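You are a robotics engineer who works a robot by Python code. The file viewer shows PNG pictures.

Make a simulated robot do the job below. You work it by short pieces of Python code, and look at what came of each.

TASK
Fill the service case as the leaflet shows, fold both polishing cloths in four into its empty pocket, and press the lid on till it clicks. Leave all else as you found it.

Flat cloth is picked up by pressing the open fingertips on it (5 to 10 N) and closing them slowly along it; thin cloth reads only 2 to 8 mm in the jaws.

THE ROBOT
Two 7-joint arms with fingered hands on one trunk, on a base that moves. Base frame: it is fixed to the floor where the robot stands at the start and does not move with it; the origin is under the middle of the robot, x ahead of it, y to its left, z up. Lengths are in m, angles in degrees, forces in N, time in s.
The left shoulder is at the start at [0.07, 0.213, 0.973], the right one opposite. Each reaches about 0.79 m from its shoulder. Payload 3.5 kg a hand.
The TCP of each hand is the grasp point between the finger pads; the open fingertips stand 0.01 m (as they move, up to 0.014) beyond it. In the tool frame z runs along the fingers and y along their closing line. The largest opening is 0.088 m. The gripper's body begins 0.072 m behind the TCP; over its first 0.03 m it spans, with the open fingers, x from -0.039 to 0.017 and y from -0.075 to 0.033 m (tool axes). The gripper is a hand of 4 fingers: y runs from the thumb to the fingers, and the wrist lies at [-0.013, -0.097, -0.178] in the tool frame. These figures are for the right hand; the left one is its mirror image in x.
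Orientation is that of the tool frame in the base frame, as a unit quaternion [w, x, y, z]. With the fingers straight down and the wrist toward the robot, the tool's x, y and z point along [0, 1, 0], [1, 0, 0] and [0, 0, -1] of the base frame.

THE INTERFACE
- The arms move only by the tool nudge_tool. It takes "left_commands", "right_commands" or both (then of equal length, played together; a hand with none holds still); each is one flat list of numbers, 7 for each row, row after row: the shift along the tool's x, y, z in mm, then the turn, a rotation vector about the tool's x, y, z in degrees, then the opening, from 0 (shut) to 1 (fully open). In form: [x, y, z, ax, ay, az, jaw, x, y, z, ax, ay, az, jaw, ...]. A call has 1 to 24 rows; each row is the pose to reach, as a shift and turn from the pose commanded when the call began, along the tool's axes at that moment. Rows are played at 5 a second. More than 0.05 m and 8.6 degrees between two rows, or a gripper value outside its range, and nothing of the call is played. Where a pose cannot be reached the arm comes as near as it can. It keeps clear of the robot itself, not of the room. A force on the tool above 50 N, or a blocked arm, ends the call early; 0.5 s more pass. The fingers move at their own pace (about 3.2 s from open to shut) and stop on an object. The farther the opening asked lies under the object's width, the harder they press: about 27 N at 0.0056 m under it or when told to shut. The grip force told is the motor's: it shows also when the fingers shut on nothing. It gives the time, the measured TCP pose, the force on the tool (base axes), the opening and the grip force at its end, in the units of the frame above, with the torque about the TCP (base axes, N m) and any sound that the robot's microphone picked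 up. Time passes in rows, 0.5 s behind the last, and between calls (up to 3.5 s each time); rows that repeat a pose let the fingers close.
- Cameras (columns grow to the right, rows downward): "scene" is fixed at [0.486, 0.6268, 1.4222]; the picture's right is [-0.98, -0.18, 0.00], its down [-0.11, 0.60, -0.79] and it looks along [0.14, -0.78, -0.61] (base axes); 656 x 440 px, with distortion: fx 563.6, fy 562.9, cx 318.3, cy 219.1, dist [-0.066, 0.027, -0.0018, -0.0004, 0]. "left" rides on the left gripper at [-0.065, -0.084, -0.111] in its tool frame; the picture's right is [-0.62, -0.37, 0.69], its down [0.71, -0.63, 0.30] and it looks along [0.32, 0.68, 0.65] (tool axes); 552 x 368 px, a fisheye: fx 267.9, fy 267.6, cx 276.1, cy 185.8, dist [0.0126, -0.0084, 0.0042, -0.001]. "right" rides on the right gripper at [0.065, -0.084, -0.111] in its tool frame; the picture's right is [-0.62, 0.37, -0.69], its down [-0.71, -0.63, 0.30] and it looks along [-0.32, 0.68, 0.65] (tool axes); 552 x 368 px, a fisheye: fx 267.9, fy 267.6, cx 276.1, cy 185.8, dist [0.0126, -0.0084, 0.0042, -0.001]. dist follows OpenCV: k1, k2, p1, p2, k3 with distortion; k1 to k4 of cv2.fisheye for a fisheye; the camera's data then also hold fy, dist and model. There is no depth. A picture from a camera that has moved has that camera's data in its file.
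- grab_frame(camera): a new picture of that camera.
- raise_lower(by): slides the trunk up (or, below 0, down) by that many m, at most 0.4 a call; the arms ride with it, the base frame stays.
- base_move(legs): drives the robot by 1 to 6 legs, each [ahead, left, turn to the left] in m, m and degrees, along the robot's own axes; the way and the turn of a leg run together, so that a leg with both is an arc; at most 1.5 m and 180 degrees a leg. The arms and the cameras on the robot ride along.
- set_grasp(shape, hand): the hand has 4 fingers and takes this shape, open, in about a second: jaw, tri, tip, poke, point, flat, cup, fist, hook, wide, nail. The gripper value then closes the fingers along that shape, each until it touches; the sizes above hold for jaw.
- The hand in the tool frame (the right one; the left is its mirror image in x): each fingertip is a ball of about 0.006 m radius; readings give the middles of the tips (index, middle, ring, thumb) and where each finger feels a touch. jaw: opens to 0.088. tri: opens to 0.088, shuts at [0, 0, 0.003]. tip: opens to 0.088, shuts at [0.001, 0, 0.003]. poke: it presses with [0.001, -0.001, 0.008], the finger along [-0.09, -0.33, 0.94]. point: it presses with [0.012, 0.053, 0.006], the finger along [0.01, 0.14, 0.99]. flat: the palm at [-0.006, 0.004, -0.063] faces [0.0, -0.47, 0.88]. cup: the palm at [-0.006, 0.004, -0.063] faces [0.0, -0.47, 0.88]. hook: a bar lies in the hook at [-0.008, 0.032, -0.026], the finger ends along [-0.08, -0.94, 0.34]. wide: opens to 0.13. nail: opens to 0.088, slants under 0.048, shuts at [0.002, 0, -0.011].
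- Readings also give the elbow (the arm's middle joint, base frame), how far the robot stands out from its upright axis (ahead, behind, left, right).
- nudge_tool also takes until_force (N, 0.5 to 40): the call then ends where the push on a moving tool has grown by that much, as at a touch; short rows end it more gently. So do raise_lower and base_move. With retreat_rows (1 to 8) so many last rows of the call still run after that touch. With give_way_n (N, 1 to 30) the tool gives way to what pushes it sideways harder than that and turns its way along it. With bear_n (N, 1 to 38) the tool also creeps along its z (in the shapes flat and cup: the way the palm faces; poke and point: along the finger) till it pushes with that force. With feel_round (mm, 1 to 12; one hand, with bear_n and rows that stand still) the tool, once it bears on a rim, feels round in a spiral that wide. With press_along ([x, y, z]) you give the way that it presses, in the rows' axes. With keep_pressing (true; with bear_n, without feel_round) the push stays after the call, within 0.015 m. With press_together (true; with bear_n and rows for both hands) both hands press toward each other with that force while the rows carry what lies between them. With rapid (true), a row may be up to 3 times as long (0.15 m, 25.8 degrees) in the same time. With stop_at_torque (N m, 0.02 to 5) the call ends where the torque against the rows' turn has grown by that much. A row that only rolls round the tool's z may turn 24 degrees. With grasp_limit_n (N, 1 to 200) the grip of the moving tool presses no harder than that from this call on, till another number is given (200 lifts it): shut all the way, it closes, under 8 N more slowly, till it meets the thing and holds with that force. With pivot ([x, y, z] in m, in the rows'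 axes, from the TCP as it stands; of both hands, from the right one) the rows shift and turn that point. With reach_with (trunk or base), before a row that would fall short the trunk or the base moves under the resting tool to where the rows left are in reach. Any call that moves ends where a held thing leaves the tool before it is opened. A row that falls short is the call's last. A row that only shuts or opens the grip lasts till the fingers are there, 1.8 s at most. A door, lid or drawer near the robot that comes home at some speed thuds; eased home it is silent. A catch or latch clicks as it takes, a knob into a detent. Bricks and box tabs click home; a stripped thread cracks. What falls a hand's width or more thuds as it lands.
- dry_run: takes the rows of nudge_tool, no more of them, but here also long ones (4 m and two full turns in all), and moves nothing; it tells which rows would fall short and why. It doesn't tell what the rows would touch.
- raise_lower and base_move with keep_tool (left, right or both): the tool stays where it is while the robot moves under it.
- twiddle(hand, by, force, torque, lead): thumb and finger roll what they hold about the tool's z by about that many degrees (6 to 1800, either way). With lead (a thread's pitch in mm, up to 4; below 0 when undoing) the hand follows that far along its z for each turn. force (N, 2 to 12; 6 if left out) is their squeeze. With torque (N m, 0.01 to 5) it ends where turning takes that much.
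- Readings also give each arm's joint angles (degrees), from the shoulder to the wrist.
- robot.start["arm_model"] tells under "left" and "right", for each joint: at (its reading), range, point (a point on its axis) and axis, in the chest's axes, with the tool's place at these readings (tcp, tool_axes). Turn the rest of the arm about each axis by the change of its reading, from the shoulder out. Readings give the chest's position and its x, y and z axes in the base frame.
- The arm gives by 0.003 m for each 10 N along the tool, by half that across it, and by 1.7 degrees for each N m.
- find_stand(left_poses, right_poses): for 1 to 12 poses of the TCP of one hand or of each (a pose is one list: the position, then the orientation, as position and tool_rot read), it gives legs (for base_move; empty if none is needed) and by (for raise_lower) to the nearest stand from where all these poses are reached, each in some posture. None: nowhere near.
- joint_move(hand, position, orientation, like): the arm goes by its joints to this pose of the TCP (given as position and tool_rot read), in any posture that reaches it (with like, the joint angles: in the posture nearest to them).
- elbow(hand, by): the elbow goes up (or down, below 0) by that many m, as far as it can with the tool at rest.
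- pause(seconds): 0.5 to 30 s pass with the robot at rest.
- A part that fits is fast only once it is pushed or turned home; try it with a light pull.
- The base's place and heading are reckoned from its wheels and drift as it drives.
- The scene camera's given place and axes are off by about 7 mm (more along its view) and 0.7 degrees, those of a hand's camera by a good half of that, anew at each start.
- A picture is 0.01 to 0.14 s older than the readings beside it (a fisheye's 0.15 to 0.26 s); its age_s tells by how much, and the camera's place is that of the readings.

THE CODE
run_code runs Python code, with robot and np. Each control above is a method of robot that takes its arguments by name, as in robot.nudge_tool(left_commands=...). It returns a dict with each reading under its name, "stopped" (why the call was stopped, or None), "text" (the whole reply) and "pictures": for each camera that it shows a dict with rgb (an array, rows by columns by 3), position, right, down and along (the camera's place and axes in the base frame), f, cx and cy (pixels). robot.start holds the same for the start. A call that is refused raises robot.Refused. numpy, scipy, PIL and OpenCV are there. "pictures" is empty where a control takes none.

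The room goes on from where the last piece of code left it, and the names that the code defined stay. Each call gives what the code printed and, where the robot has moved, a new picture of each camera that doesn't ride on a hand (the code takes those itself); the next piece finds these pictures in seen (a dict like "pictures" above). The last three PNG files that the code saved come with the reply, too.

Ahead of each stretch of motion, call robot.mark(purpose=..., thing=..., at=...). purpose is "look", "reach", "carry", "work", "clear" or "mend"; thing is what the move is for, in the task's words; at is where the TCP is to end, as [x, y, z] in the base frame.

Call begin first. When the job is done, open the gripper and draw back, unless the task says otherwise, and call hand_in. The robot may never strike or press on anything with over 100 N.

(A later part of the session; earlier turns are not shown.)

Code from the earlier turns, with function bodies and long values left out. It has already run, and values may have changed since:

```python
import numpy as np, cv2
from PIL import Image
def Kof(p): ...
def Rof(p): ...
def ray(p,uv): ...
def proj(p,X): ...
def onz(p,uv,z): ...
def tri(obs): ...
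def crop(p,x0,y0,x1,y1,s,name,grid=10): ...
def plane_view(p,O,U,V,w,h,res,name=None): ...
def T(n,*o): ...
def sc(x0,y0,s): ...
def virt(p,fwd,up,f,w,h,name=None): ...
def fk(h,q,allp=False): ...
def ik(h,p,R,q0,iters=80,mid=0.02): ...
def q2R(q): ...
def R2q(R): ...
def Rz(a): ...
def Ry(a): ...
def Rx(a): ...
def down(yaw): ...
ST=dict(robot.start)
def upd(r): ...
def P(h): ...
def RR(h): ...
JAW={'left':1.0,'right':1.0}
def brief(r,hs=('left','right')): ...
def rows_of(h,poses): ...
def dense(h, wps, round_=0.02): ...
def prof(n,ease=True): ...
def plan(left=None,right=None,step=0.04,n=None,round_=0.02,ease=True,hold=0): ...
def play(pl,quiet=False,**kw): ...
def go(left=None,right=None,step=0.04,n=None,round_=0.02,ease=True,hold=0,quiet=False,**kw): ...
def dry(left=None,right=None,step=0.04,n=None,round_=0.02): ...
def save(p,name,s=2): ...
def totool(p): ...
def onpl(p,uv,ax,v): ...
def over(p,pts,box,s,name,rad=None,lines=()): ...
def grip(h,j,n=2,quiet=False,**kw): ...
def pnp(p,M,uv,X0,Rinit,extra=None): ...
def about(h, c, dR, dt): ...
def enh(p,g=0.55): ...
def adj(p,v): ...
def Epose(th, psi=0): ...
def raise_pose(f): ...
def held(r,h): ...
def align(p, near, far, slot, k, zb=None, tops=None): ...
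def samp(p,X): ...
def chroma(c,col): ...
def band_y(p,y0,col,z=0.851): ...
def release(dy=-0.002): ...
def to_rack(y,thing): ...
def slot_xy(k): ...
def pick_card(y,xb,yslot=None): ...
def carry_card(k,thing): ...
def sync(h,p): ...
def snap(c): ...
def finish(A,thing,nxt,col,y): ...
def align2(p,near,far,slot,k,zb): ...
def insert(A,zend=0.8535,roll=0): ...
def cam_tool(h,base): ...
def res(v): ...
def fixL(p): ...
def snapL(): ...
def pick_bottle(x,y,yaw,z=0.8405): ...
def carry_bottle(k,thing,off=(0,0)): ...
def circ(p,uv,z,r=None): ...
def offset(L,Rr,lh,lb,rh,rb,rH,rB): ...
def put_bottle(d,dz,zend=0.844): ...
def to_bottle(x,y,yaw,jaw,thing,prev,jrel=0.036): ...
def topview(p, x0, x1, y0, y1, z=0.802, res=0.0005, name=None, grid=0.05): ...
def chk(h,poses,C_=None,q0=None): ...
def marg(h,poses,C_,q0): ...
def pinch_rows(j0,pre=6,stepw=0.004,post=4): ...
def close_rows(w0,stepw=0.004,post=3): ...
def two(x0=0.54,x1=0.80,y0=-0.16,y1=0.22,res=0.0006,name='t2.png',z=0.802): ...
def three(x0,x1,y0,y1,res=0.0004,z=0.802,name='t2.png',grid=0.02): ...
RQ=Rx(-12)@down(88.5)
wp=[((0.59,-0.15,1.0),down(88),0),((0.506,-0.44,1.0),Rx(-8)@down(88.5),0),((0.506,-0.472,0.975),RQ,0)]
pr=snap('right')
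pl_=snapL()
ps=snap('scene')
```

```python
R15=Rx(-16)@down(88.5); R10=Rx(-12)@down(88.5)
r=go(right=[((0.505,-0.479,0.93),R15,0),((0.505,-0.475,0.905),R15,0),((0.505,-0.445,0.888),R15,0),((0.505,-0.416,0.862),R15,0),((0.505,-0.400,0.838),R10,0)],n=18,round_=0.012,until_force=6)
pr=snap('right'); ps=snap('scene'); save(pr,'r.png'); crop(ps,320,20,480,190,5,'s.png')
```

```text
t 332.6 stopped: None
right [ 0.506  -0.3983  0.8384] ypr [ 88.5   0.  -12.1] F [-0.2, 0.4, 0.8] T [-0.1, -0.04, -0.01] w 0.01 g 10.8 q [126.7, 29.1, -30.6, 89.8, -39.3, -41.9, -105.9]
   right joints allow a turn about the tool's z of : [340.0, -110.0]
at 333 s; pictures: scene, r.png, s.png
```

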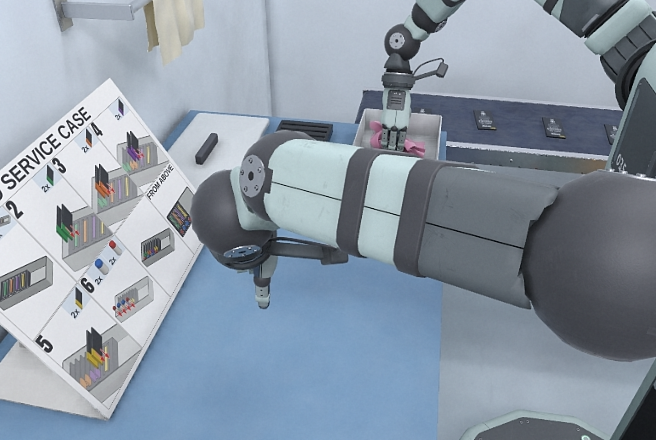

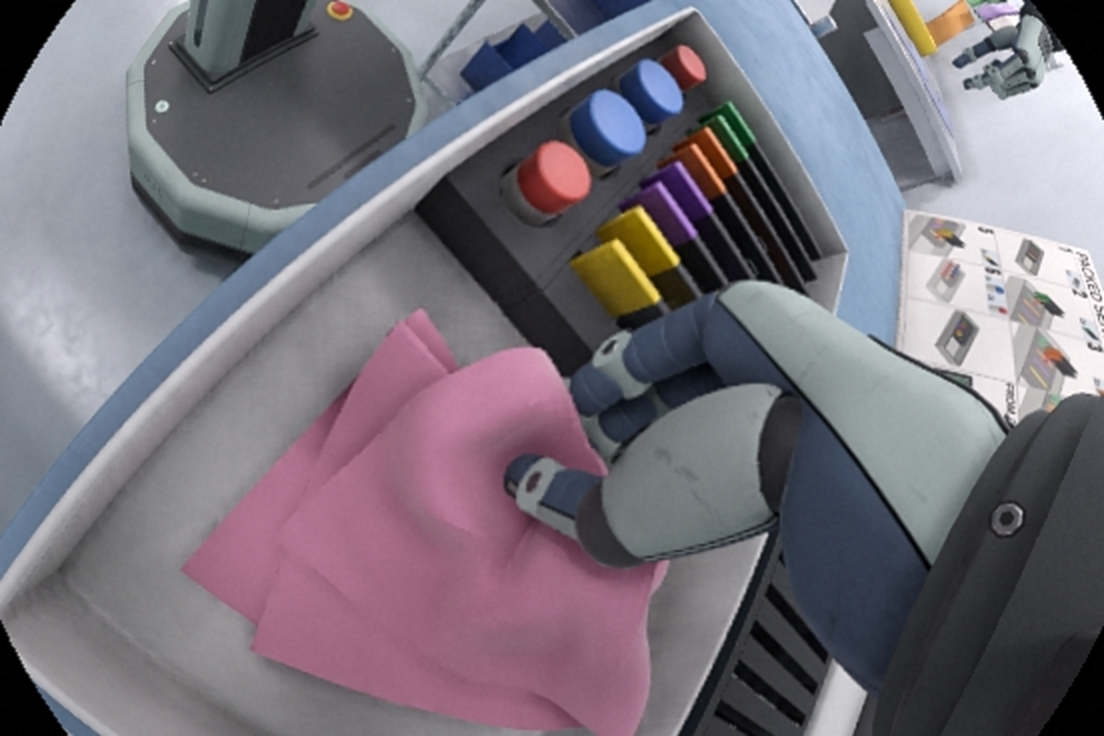

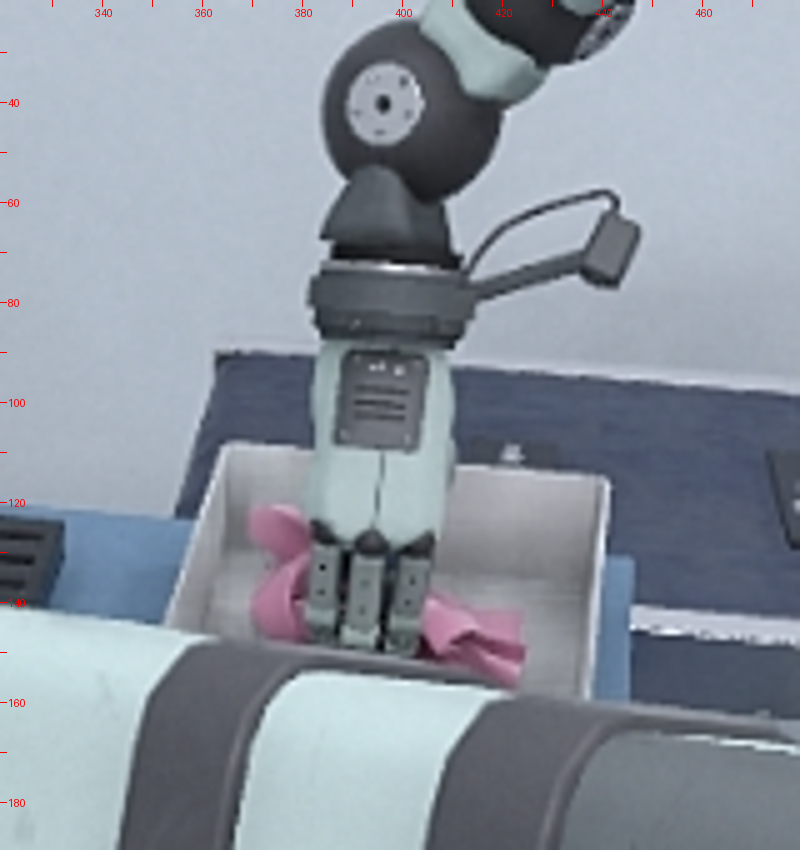

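```python
robot.mark(purpose='clear',thing='pink polishing cloth',at=[0.505,-0.42,0.92])
p0=P('right'); R0=RR('right')
pl=[(p0+[0,0.001,-0.005],R0,0),(p0+[0,0.001,-0.009],R0,0)]+[(p0+[0,0.0,-0.009],R0,0.4)]*5+[(p0+[0,0.002,0.0],R0,0.4),(p0+[0,0.005,0.015],R0,0.4),(p0+[0,0.006,0.035],R0,0.4),(p0+[0,0.0,0.06],Rx(-8)@down(88.5),0.4),(p0+[0,-0.008,0.08],Rx(-4)@down(88.5),0.4),(p0+[0,-0.012,0.088],Rx(-2)@down(88.5),0.4)]
r=play({'right':pl})
pr=snap('right'); ps=snap('scene'); save(pr,'r.png'); crop(ps,340,90,460,170,8,'s.png'); topview(pr,0.40,0.62,-0.54,-0.32,z=0.808,res=0.0003,grid=0.02,name='t.png')
```

```text
t 336.1 stopped: None
right [ 0.5061 -0.41    0.9256] ypr [88.6 -0.3 -2. ] F [0.1, 0.1, 0.9] T [-0.07, -0.01, 0.0] w 0.0344 g 0.2 q [139.5, 38.6, -30.1, 82.9, -45.2, -61.9, -97.9]
   right joints allow a turn about the tool's z of : [350.0, -110.0]
at 336 s; pictures: scene, r.png, s.png, t.png
```

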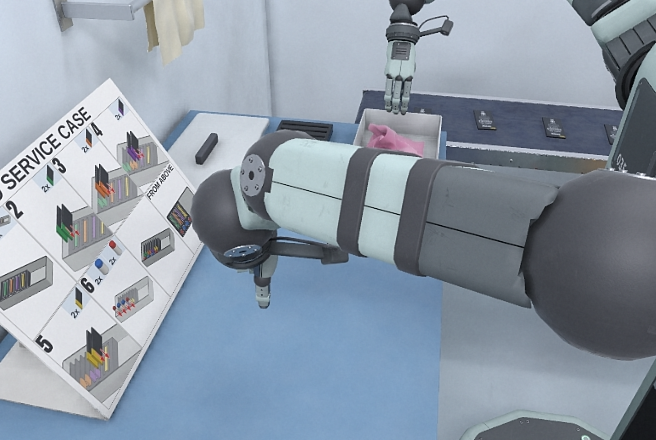

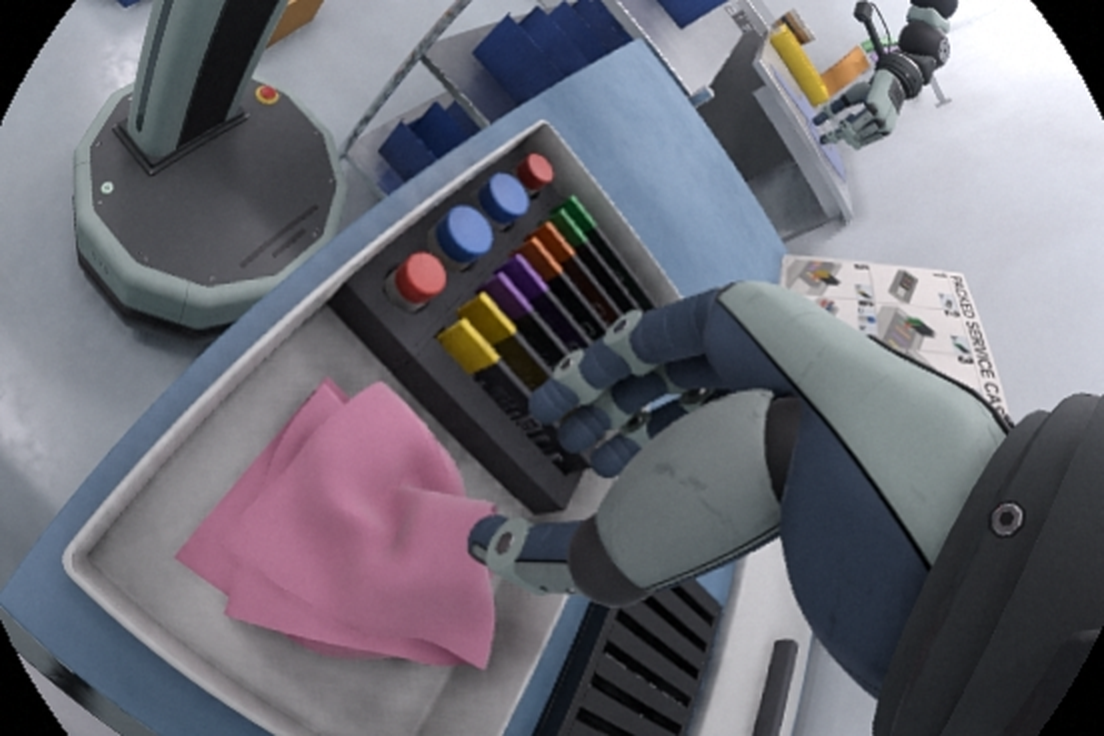

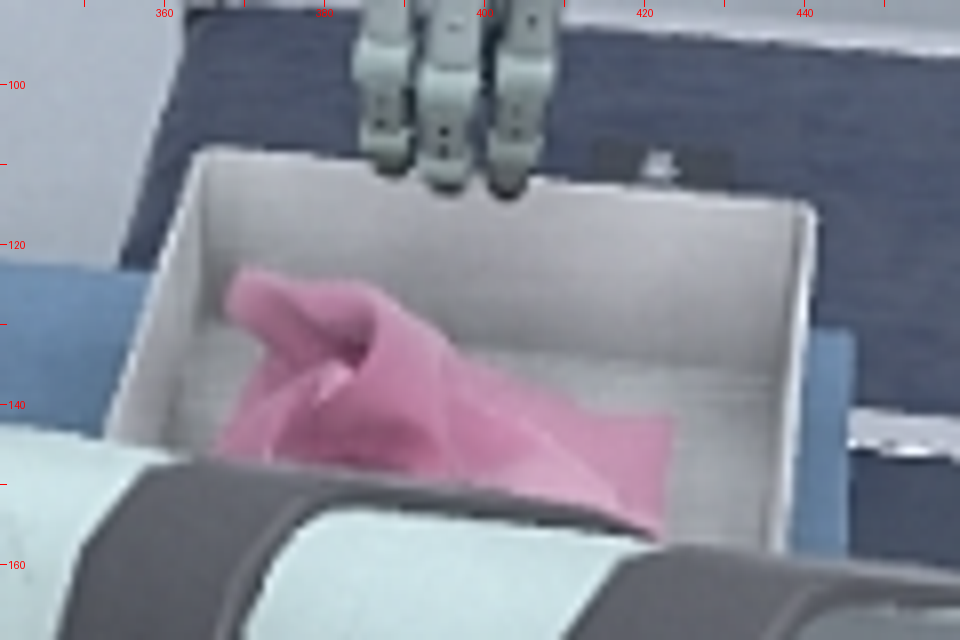

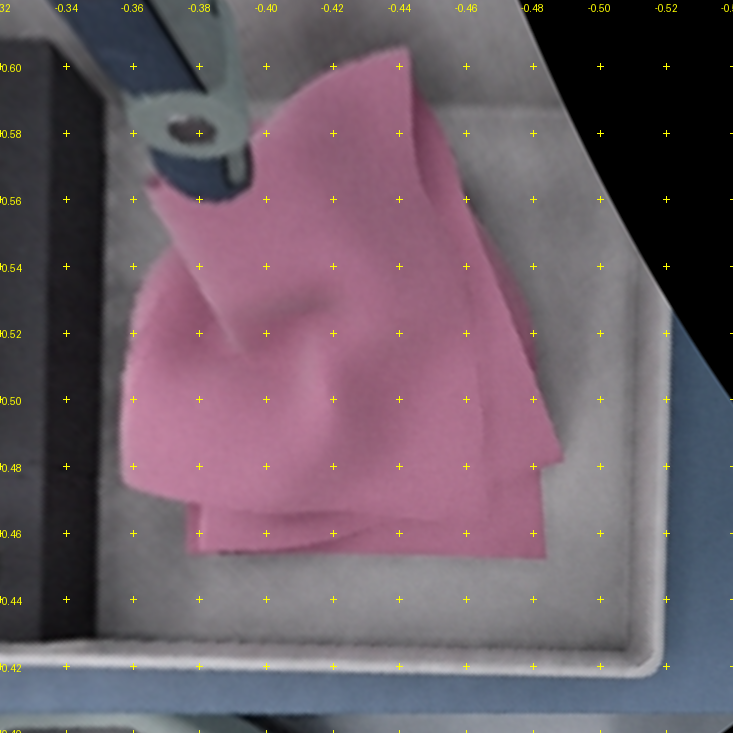

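```python
print('far corner',tri([(pr,(243,334)),(ps,(369.5,123.5))]))
print('ridge',tri([(pr,(247,251)),(ps,(385,125))]))
print('fold near',onz(pr,(191,191),0.825))
crop(pr,80,180,290,345,5,'r.png'); Image.fromarray(enh(np.array(Image.open('r.png')))).save('r2.png') if False else None
im=np.array(crop(pr,80,180,290,345,5,None,grid=10)).astype(float); im=np.clip((im-70)*2.2,0,255).astype(np.uint8); Image.fromarray(im).save('r.png')
im=np.array(crop(ps,355,110,435,165,12,None,grid=10)).astype(float); im=np.clip((im-80)*1.8,0,255).astype(np.uint8); Image.fromarray(im).save('s.png')
```

```text
far corner (array([ 0.571 , -0.4502,  0.8536]), [array([-1.9, -1.5]), array([-0.7, -0.6])])
ridge (array([ 0.5306, -0.4001,  0.8766]), [array([3.8, 3.1]), array([1.6, 1. ])])
fold near [[ 0.4737 -0.3667  0.825 ]]
at 336 s; pictures: r.png, s.png
```

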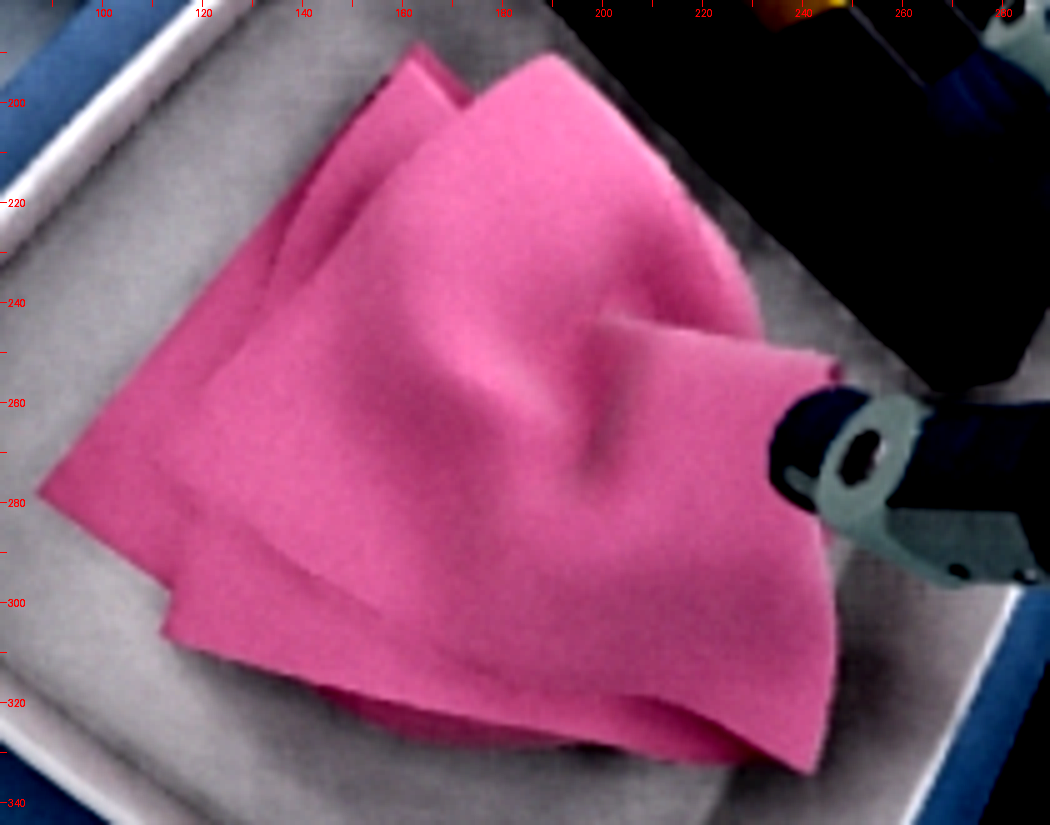

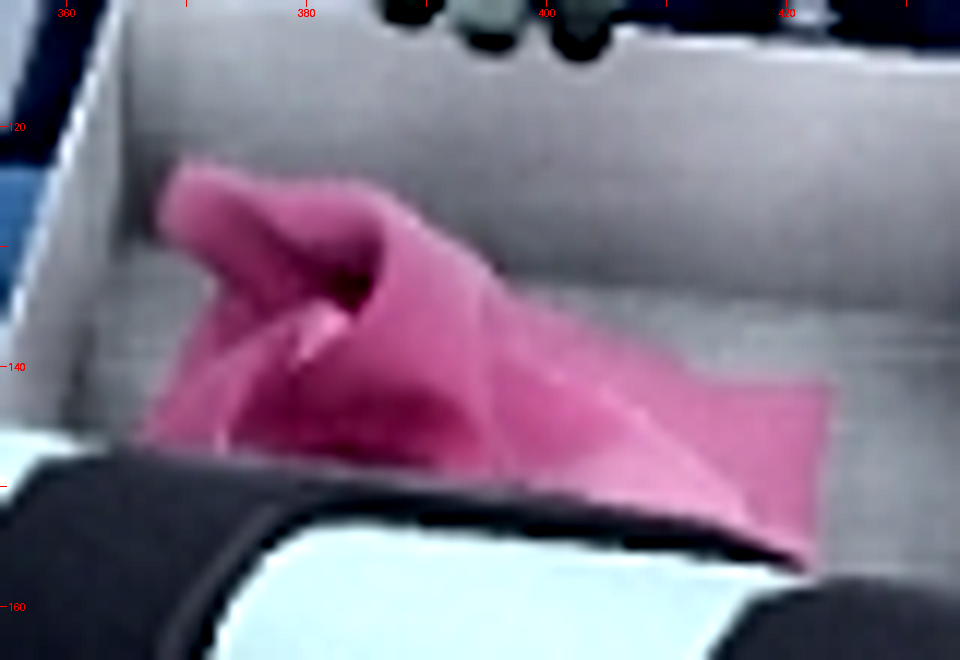

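```python
robot.mark(purpose='work',thing='pink polishing cloth',at=[0.546,-0.474,0.816])
RS=Rx(-15)@Ry(-12)@down(88.5)
r=go(right=[((0.535,-0.41,0.90),RS,0.12),((0.545,-0.420,0.865),RS,0.12),((0.546,-0.438,0.83),RS,0.12)],n=10,round_=0.012)
r=go(right=[((0.546,-0.444,0.812),RS,0.12)],n=6,ease=False,until_force=1.5)
pr=snap('right'); save(pr,'r.png')
```

```text
t 338.6 stopped: None
right [ 0.5457 -0.4364  0.8297] ypr [ 88.5 -12.  -14.6] F [0.2, 0.1, 1.2] T [-0.03, 0.04, 0.0] w 0.0104 g 4.6 q [123.3, 33.3, -30.5, 82.1, -42.6, -35.8, -112.0]
   right joints allow a turn about the tool's z of : [120.0, -110.0]
t 339.6 stopped: stopped in row 3 (right hand): the force on the tool changed by as much as was asked; the commanded pose now lies on the row's line, as far along as the tool got
right [ 0.5456 -0.4375  0.8278] ypr [ 88.4 -12.  -14.7] F [0.1, 0.2, 1.0] T [-0.04, 0.02, -0.01] w 0.0078 g 0.9 q [122.9, 33.5, -30.3, 81.8, -42.6, -35.8, -112.0]
   right joints allow a turn about the tool's z of : [120.0, -110.0]
   stopped in row 3 (right hand) : the force on the tool changed by as much as was asked; the commanded pose now lies on the row's line, as far along as the tool got
at 340 s; pictures: scene, r.png
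```

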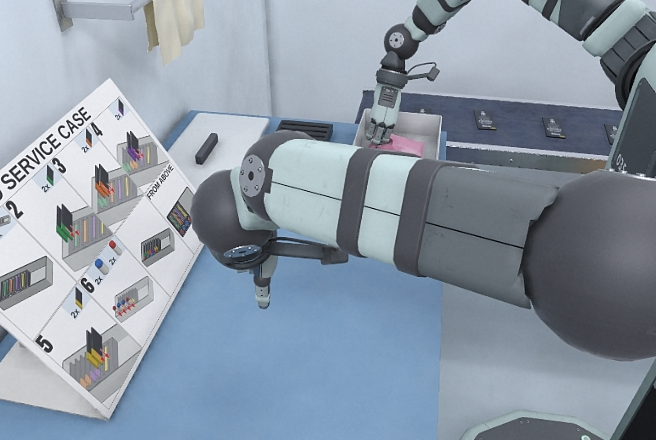

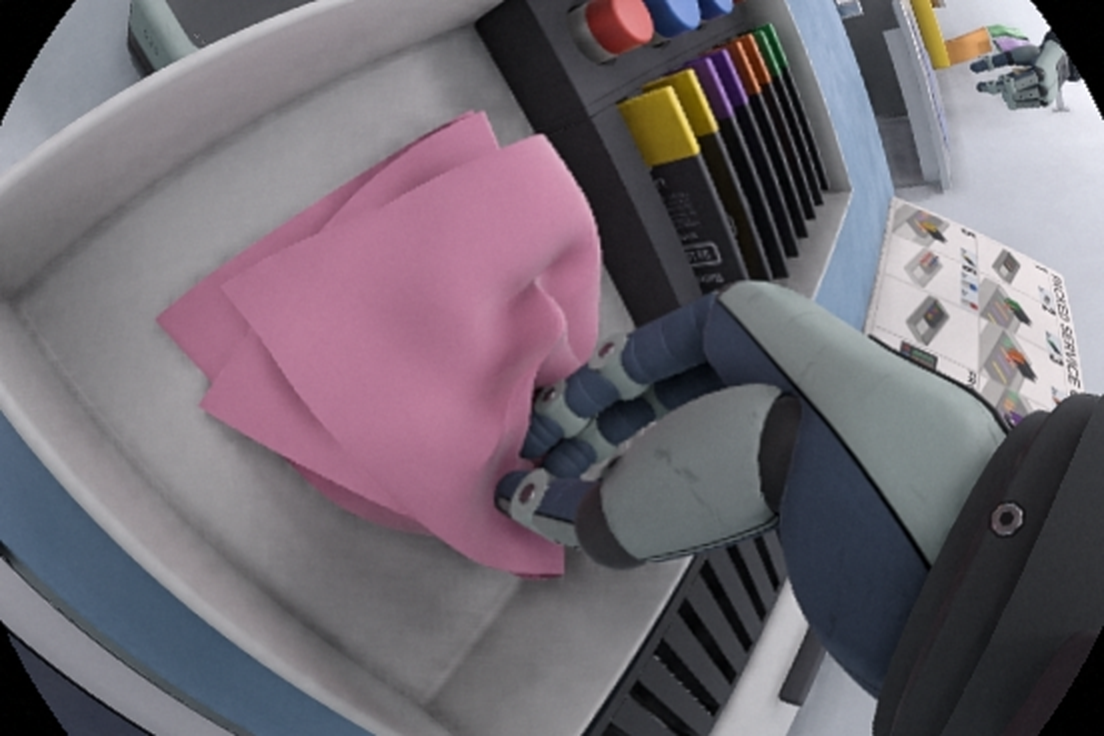

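```python
r=go(right=[((0.546,-0.446,0.819),RS,0.14),((0.546,-0.472,0.8165),RS,0.14)],n=8,round_=0.004,until_force=6); print(ST['right_fingertips'])
pr=snap('right'); save(pr,'r.png')
```

```text
t 341.5 stopped: stopped in row 6 (right hand): the force on the tool changed by as much as was asked; the commanded pose now lies on the row's line, as far along as the tool got
right [ 0.5473 -0.4547  0.8196] ypr [ 88.5 -12.1 -14.8] F [0.5, 0.7, 2.5] T [-0.01, 0.04, -0.02] w 0.0089 g 10.1 q [120.2, 36.3, -29.2, 76.9, -43.3, -37.7, -112.0]
   right joints allow a turn about the tool's z of : [130.0, -120.0]
   stopped in row 6 (right hand) : the force on the tool changed by as much as was asked; the commanded pose now lies on the row's line, as far along as the tool got
[[0.0048, 0.0074, 0.0015], [-0.0091, 0.0085, 0.0014], [-0.0239, 0.0061, -0.0008], [0.0015, -0.0029, -0.0002]]
at 342 s; pictures: scene, r.png
```

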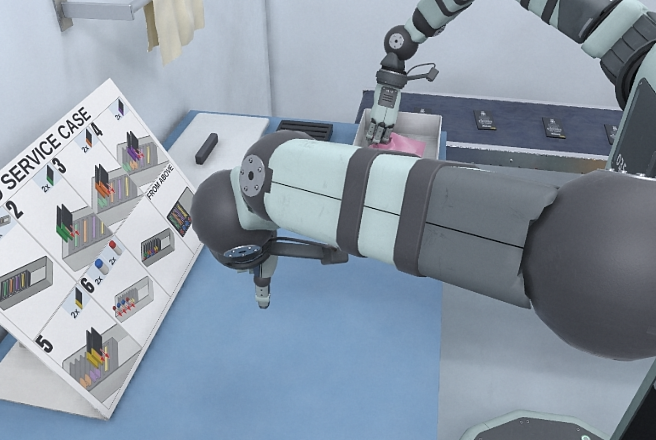

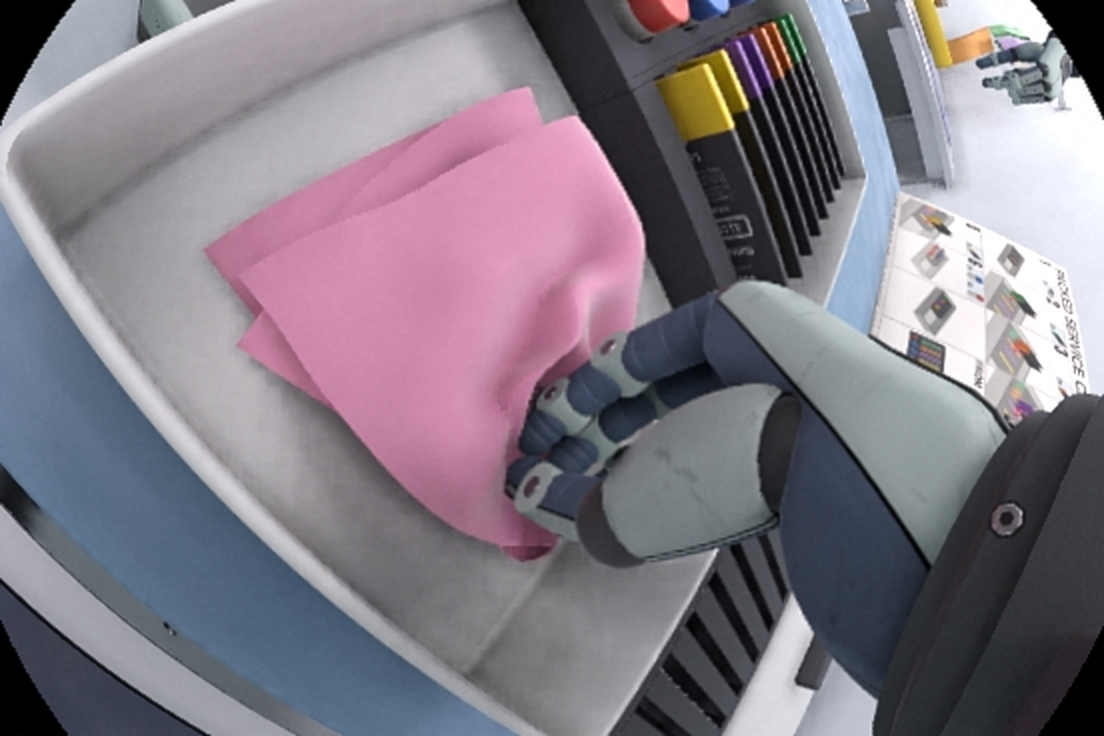

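```python
robot.mark(purpose='clear',thing='pink polishing cloth',at=[0.52,-0.43,0.93])
p0=P('right'); R0=RR('right')
pl=[(p0+[0,-0.002,0.003],R0,0.3)]*1+[(p0+[0,-0.004,0.006],R0,0.3)]*3+[(p0+[-0.002,-0.003,0.016],R0,0.3),(p0+[-0.005,0.0,0.035],R0,0.3),(p0+[-0.012,0.008,0.06],Rx(-10)@Ry(-8)@down(88.5),0.3),(p0+[-0.022,0.018,0.09],Rx(-5)@Ry(-4)@down(88.5),0.3),(p0+[-0.028,0.025,0.11],down(88.5),0.3)]
r=play({'right':pl})
pr=snap('right'); ps=snap('scene'); save(pr,'r.png'); crop(ps,340,90,460,170,8,'s.png'); topview(pr,0.40,0.62,-0.54,-0.32,z=0.808,res=0.0003,grid=0.02,name='t.png')
```

```text
t 343.8 stopped: None
right [ 0.5191 -0.4298  0.9286] ypr [88.9 -0.1 -0.2] F [0.4, 0.2, 0.9] T [-0.07, 0.03, 0.01] w 0.0263 g 0.1 q [135.8, 44.6, -23.8, 72.7, -46.8, -69.3, -93.6]
   right joints allow a turn about the tool's z of : [340.0, -90.0]
at 344 s; pictures: scene, r.png, s.png, t.png
```

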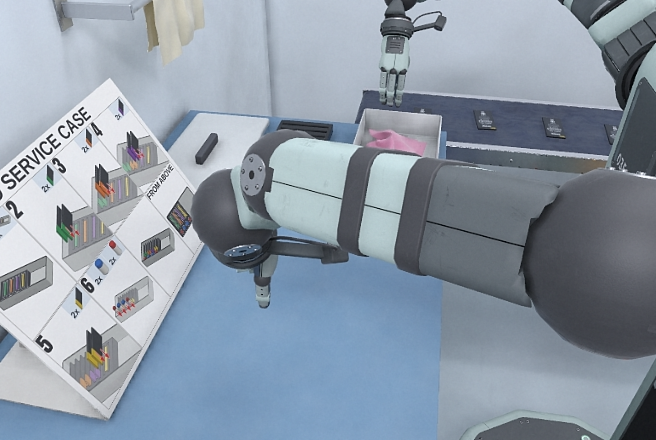

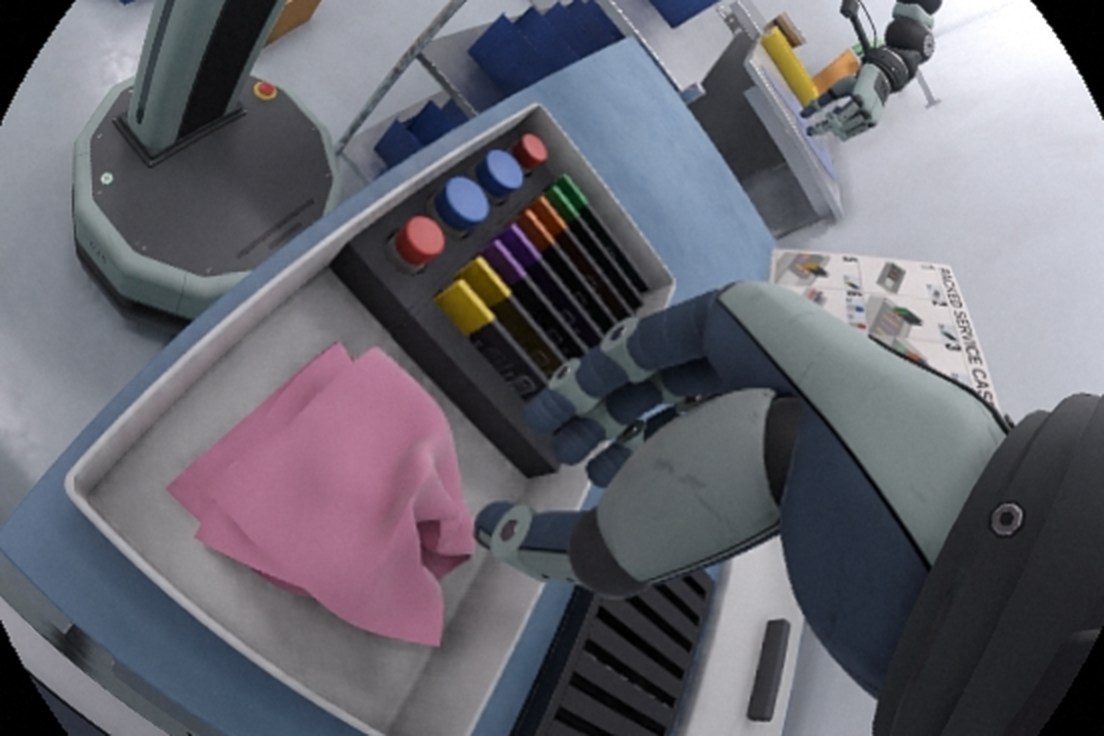

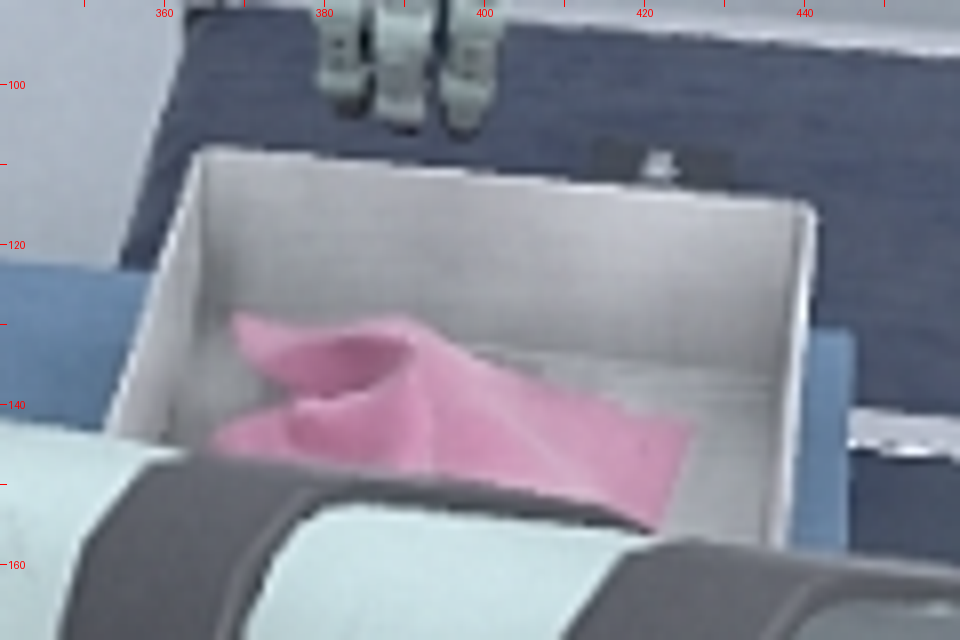

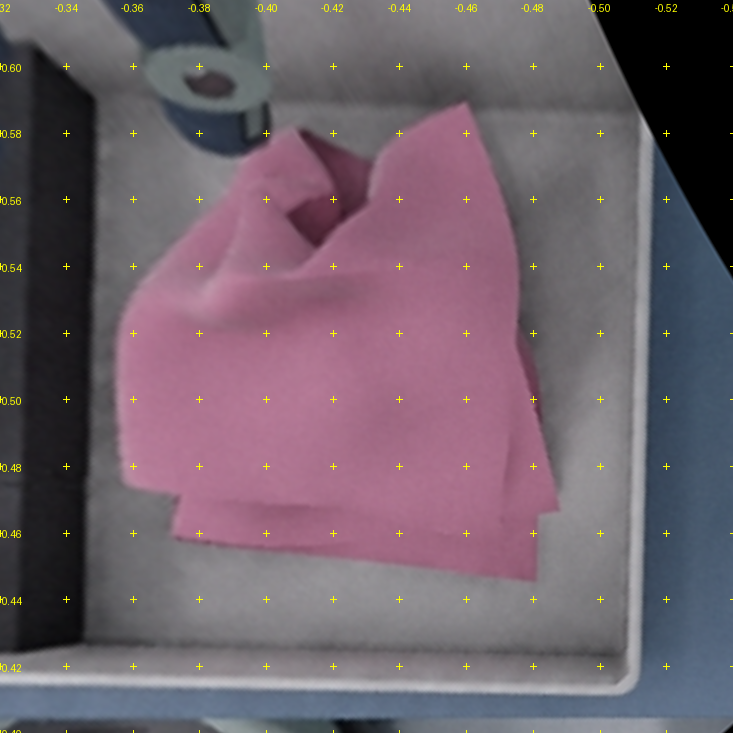

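```python
pl_=snapL(); crop(pl_,30,20,150,160,7,'l.png')
def RT(th,yaw=0): return Rz(yaw)@Ry(-th)@down(0)
for C2 in ([0.17,-0.28,1.21],[0.19,-0.28,1.21],[0.19,-0.28,1.25]):
  for th in (20,30,40):
    a=marg('left',[((0.80,-0.26,1.22),RT(th,-10)),((0.925,-0.26,1.155),RT(th,-10)),((0.90,-0.26,1.25),RT(th,-10))],np.array(C2),[100,30,60,80,40,10,0])
    b=marg('right',[((0.80,-0.435,1.22),RT(th,0)),((0.925,-0.435,1.155),RT(th,0)),((0.90,-0.435,1.25),RT(th,0))],np.array(C2),[100,30,60,80,40,10,0])
    print(C2,th,a,b)
print(ST['stands out'],ST['right_elbow'],ST['left_elbow'],ST['trunk travel left (down, up)'])
```

```text
[0.17, -0.28, 1.21] 20 (np.float64(15.6), (2, 1), -7) (np.float64(28.0), (0, 4), 12)
[0.17, -0.28, 1.21] 30 (np.float64(28.5), (1, 1), 5) (np.float64(30.1), (0, 4), 21)
[0.17, -0.28, 1.21] 40 (np.float64(33.7), (1, 1), 11) (np.float64(35.1), (0, 4), 26)
[0.19, -0.28, 1.21] 20 (np.float64(22.1), (2, 1), -1) (np.float64(26.0), (0, 4), 16)
[0.19, -0.28, 1.21] 30 (np.float64(30.4), (0, 4), 9) (np.float64(27.4), (0, 4), 25)
[0.19, -0.28, 1.21] 40 (np.float64(33.1), (0, 4), 13) (np.float64(31.0), (0, 4), 29)
[0.19, -0.28, 1.25] 20 (np.float64(25.6), (1, 1), 3) (np.float64(28.3), (0, 4), 19)
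[0.19, -0.28, 1.25] 30 (np.float64(32.4), (1, 1), 9) (np.float64(30.3), (0, 4), 25)
[0.19, -0.28, 1.25] 40 (np.float64(35.8), (1, 1), 13) (np.float64(29.6), (0, 3), 29)
[0.59, 0.26, 0.46, 0.61] [0.318, -0.4119, 1.2549] [0.3721, 0.4011, 1.241] [-0.692, 0.148]
at 344 s; pictures: l.png
```

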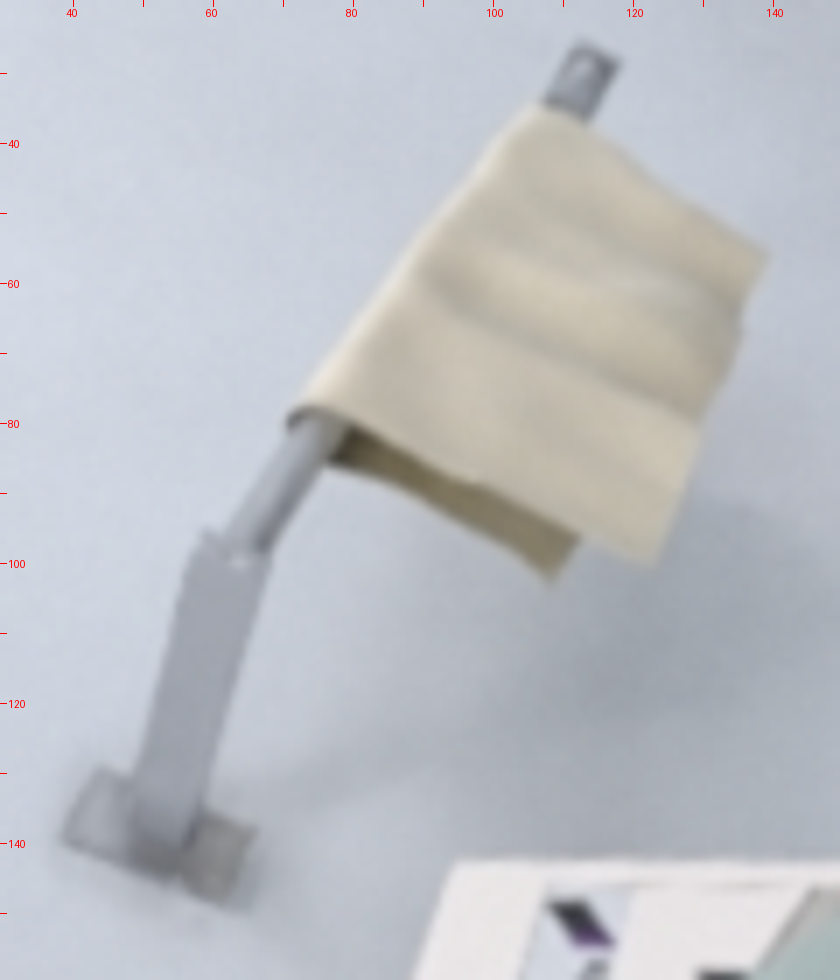

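```python
robot.mark(purpose='reach',thing='beige polishing cloth',at=[0.925,-0.26,1.155])
r=upd(robot.raise_lower(by=0.08)); brief(r)
r=upd(robot.set_grasp(shape='tip',hand='right')); JAW['right']=1.0
wl=[((0.69,0.10,1.14),RT(15,-35),0.5),((0.72,0.035,1.20),RT(30,-8),0.5)]
wr=[((0.62,-0.28,1.13),RT(15,40),0.6),((0.72,-0.15,1.20),RT(30,8),0.5)]
dry(left=wl,right=wr,round_=0.06)
```

```text
t 345.4 stopped: None
left [0.6294 0.1781 1.0488] ypr [-74.9   0.2  -0.1] F [0.2, 0.4, 0.0] T [-0.04, 0.03, -0.02] w 0.0292 g 0.0 q [121.9, 39.8, 51.5, 87.9, 33.2, -38.3, -99.5]
right [ 0.5198 -0.4301  1.0073] ypr [88.9 -0.1 -0.2] F [0.1, -0.1, 0.7] T [-0.04, -0.01, 0.0] w 0.0263 g 0.1 q [135.8, 44.8, -23.5, 72.8, -45.8, -69.3, -94.4]
every row is in reach
left fingertips at the last pose, as now bent (base frame): [[0.74, 0.033, 1.208], [0.698, 0.046, 1.232], [0.694, 0.061, 1.237], [0.701, 0.039, 1.186]]
right fingertips at the last pose, as now bent (base frame): [[0.761, -0.143, 1.221], [0.7, -0.161, 1.232], [0.697, -0.175, 1.235], [0.678, -0.156, 1.174]]
at 346 s; pictures: scene
```

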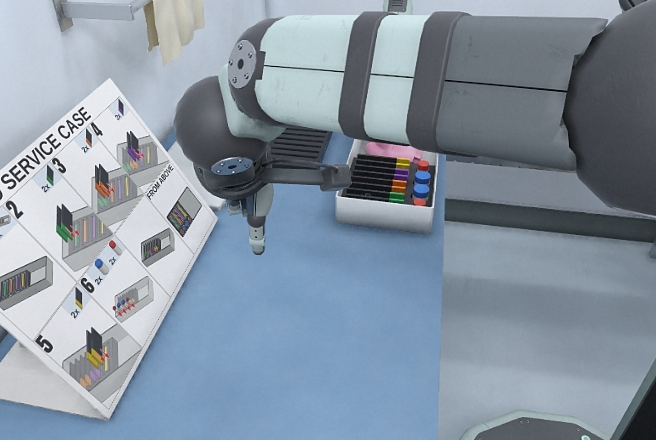

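```python
r=go(left=wl,right=wr,round_=0.06,step=0.048)
prA=snap('right'); plA=snapL()
print(ST['stands out'],ST['right_elbow'],ST['left_elbow'])
save(prA,'r.png'); save(plA,'l.png')
```

```text
t 352.1 stopped: None
left [0.7197 0.0368 1.1998] ypr [ -9.5 -29.7  -4.6] F [0.2, 0.6, 0.1] T [-0.04, 0.03, -0.1] w 0.0429 g 0.0 q [128.0, 16.5, 68.5, 93.8, 53.1, 27.4, -22.3]
right [ 0.7205 -0.1496  1.2005] ypr [  9.1 -29.5   4.2] F [1.2, -0.7, 0.3] T [0.04, 0.1, 0.1] w 0.0433 g 0.1 q [156.4, 7.8, 8.2, 105.9, 1.1, 15.3, -10.8]
   left joints allow a turn about the tool's z of : [130.0, -60.0]
   right joints allow a turn about the tool's z of : [100.0, -240.0]
[0.66, 0.26, 0.34, 0.3] [0.3019, -0.2322, 1.4658] [0.393, 0.2879, 1.38]
at 352 s; pictures: scene, r.png, l.png
```

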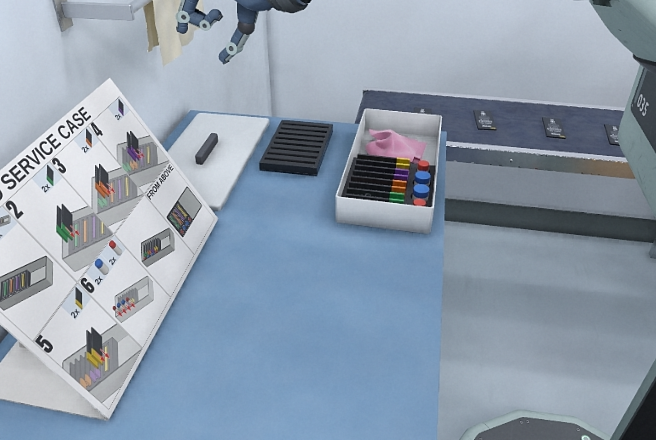

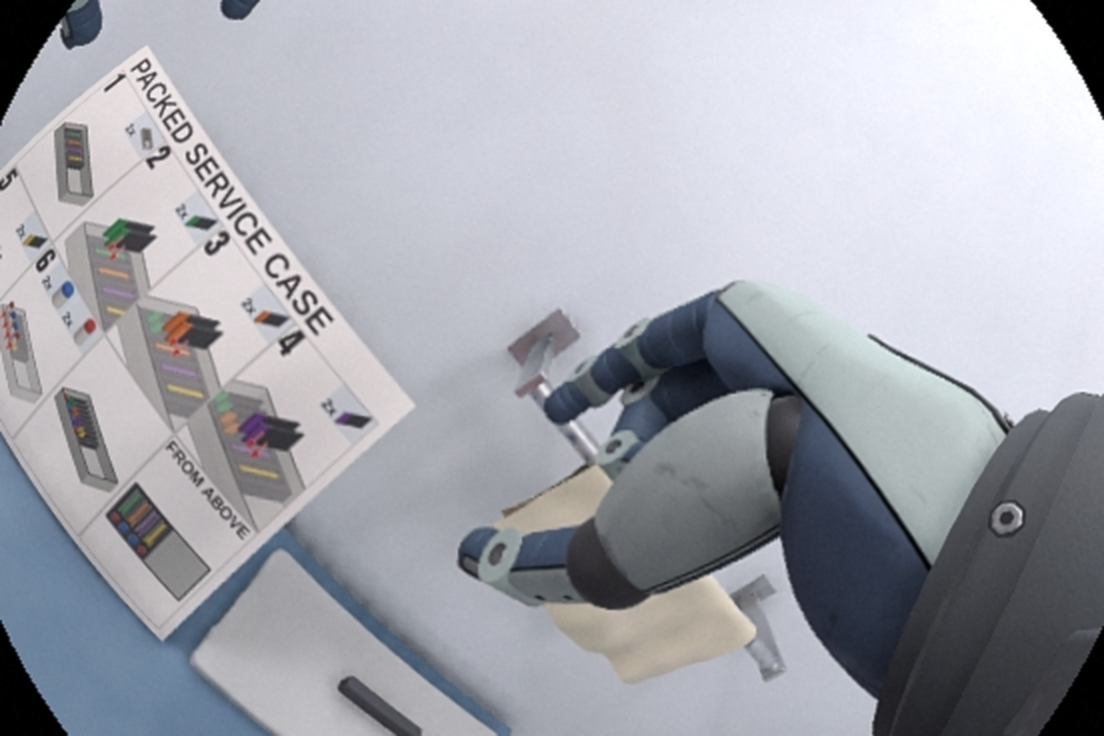

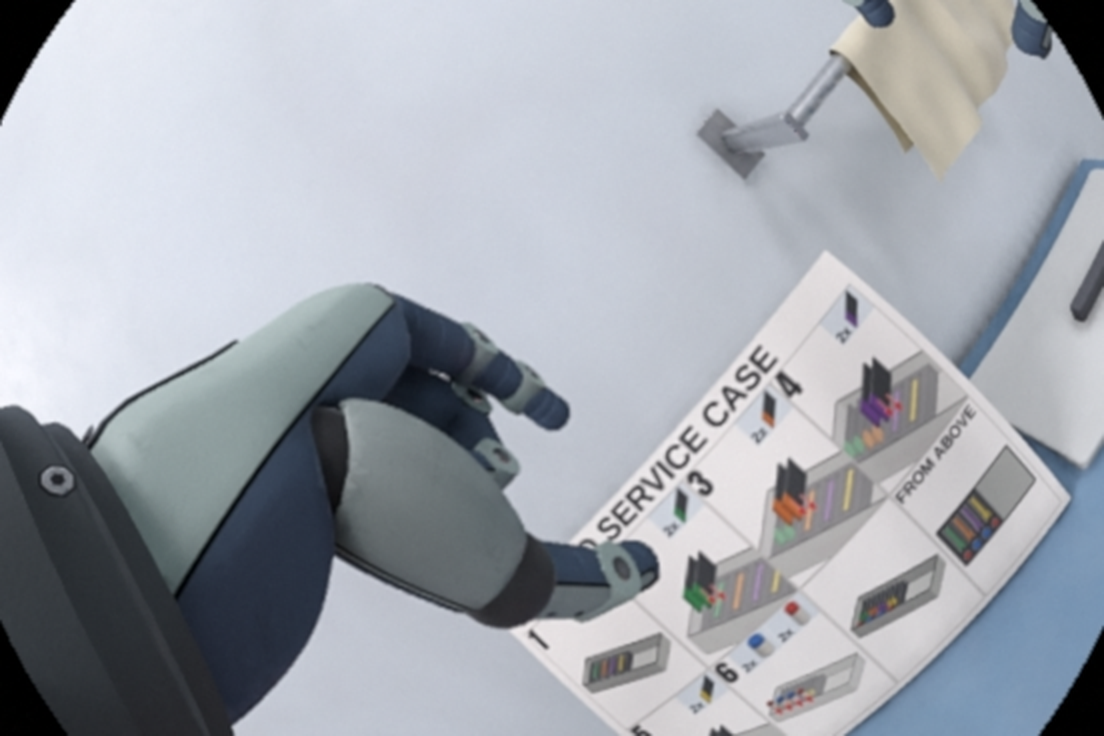

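```python
psA=snap('scene')
r=upd(robot.base_move(legs=[[0.09,-0.29,0]])); brief(r); C=np.array(ST['chest position']); print(C,ST['robot x, y, heading'])
pr=snap('right'); pl_=snapL(); save(pr,'r.png'); save(pl_,'l.png'); crop(psA,340,100,460,180,8,'s.png')
```

```text
t 354.8 stopped: None
left [ 0.8074 -0.2553  1.1994] ypr [ -9.5 -29.6  -4.6] F [0.4, 0.6, -0.2] T [-0.04, 0.0, -0.06] w 0.0429 g 0.0 q [128.0, 16.5, 68.5, 93.8, 53.2, 27.4, -22.2]
right [ 0.8078 -0.4417  1.1998] ypr [  9.  -29.4   4.6] F [1.2, -0.4, 0.5] T [0.04, 0.13, 0.07] w 0.0433 g 0.0 q [156.4, 8.0, 8.2, 105.9, 1.0, 15.3, -10.7]
[ 0.1803 -0.2752  1.209 ] [0.177, -0.2745, -0.1]
at 355 s; pictures: scene, r.png, l.png, s.png
```

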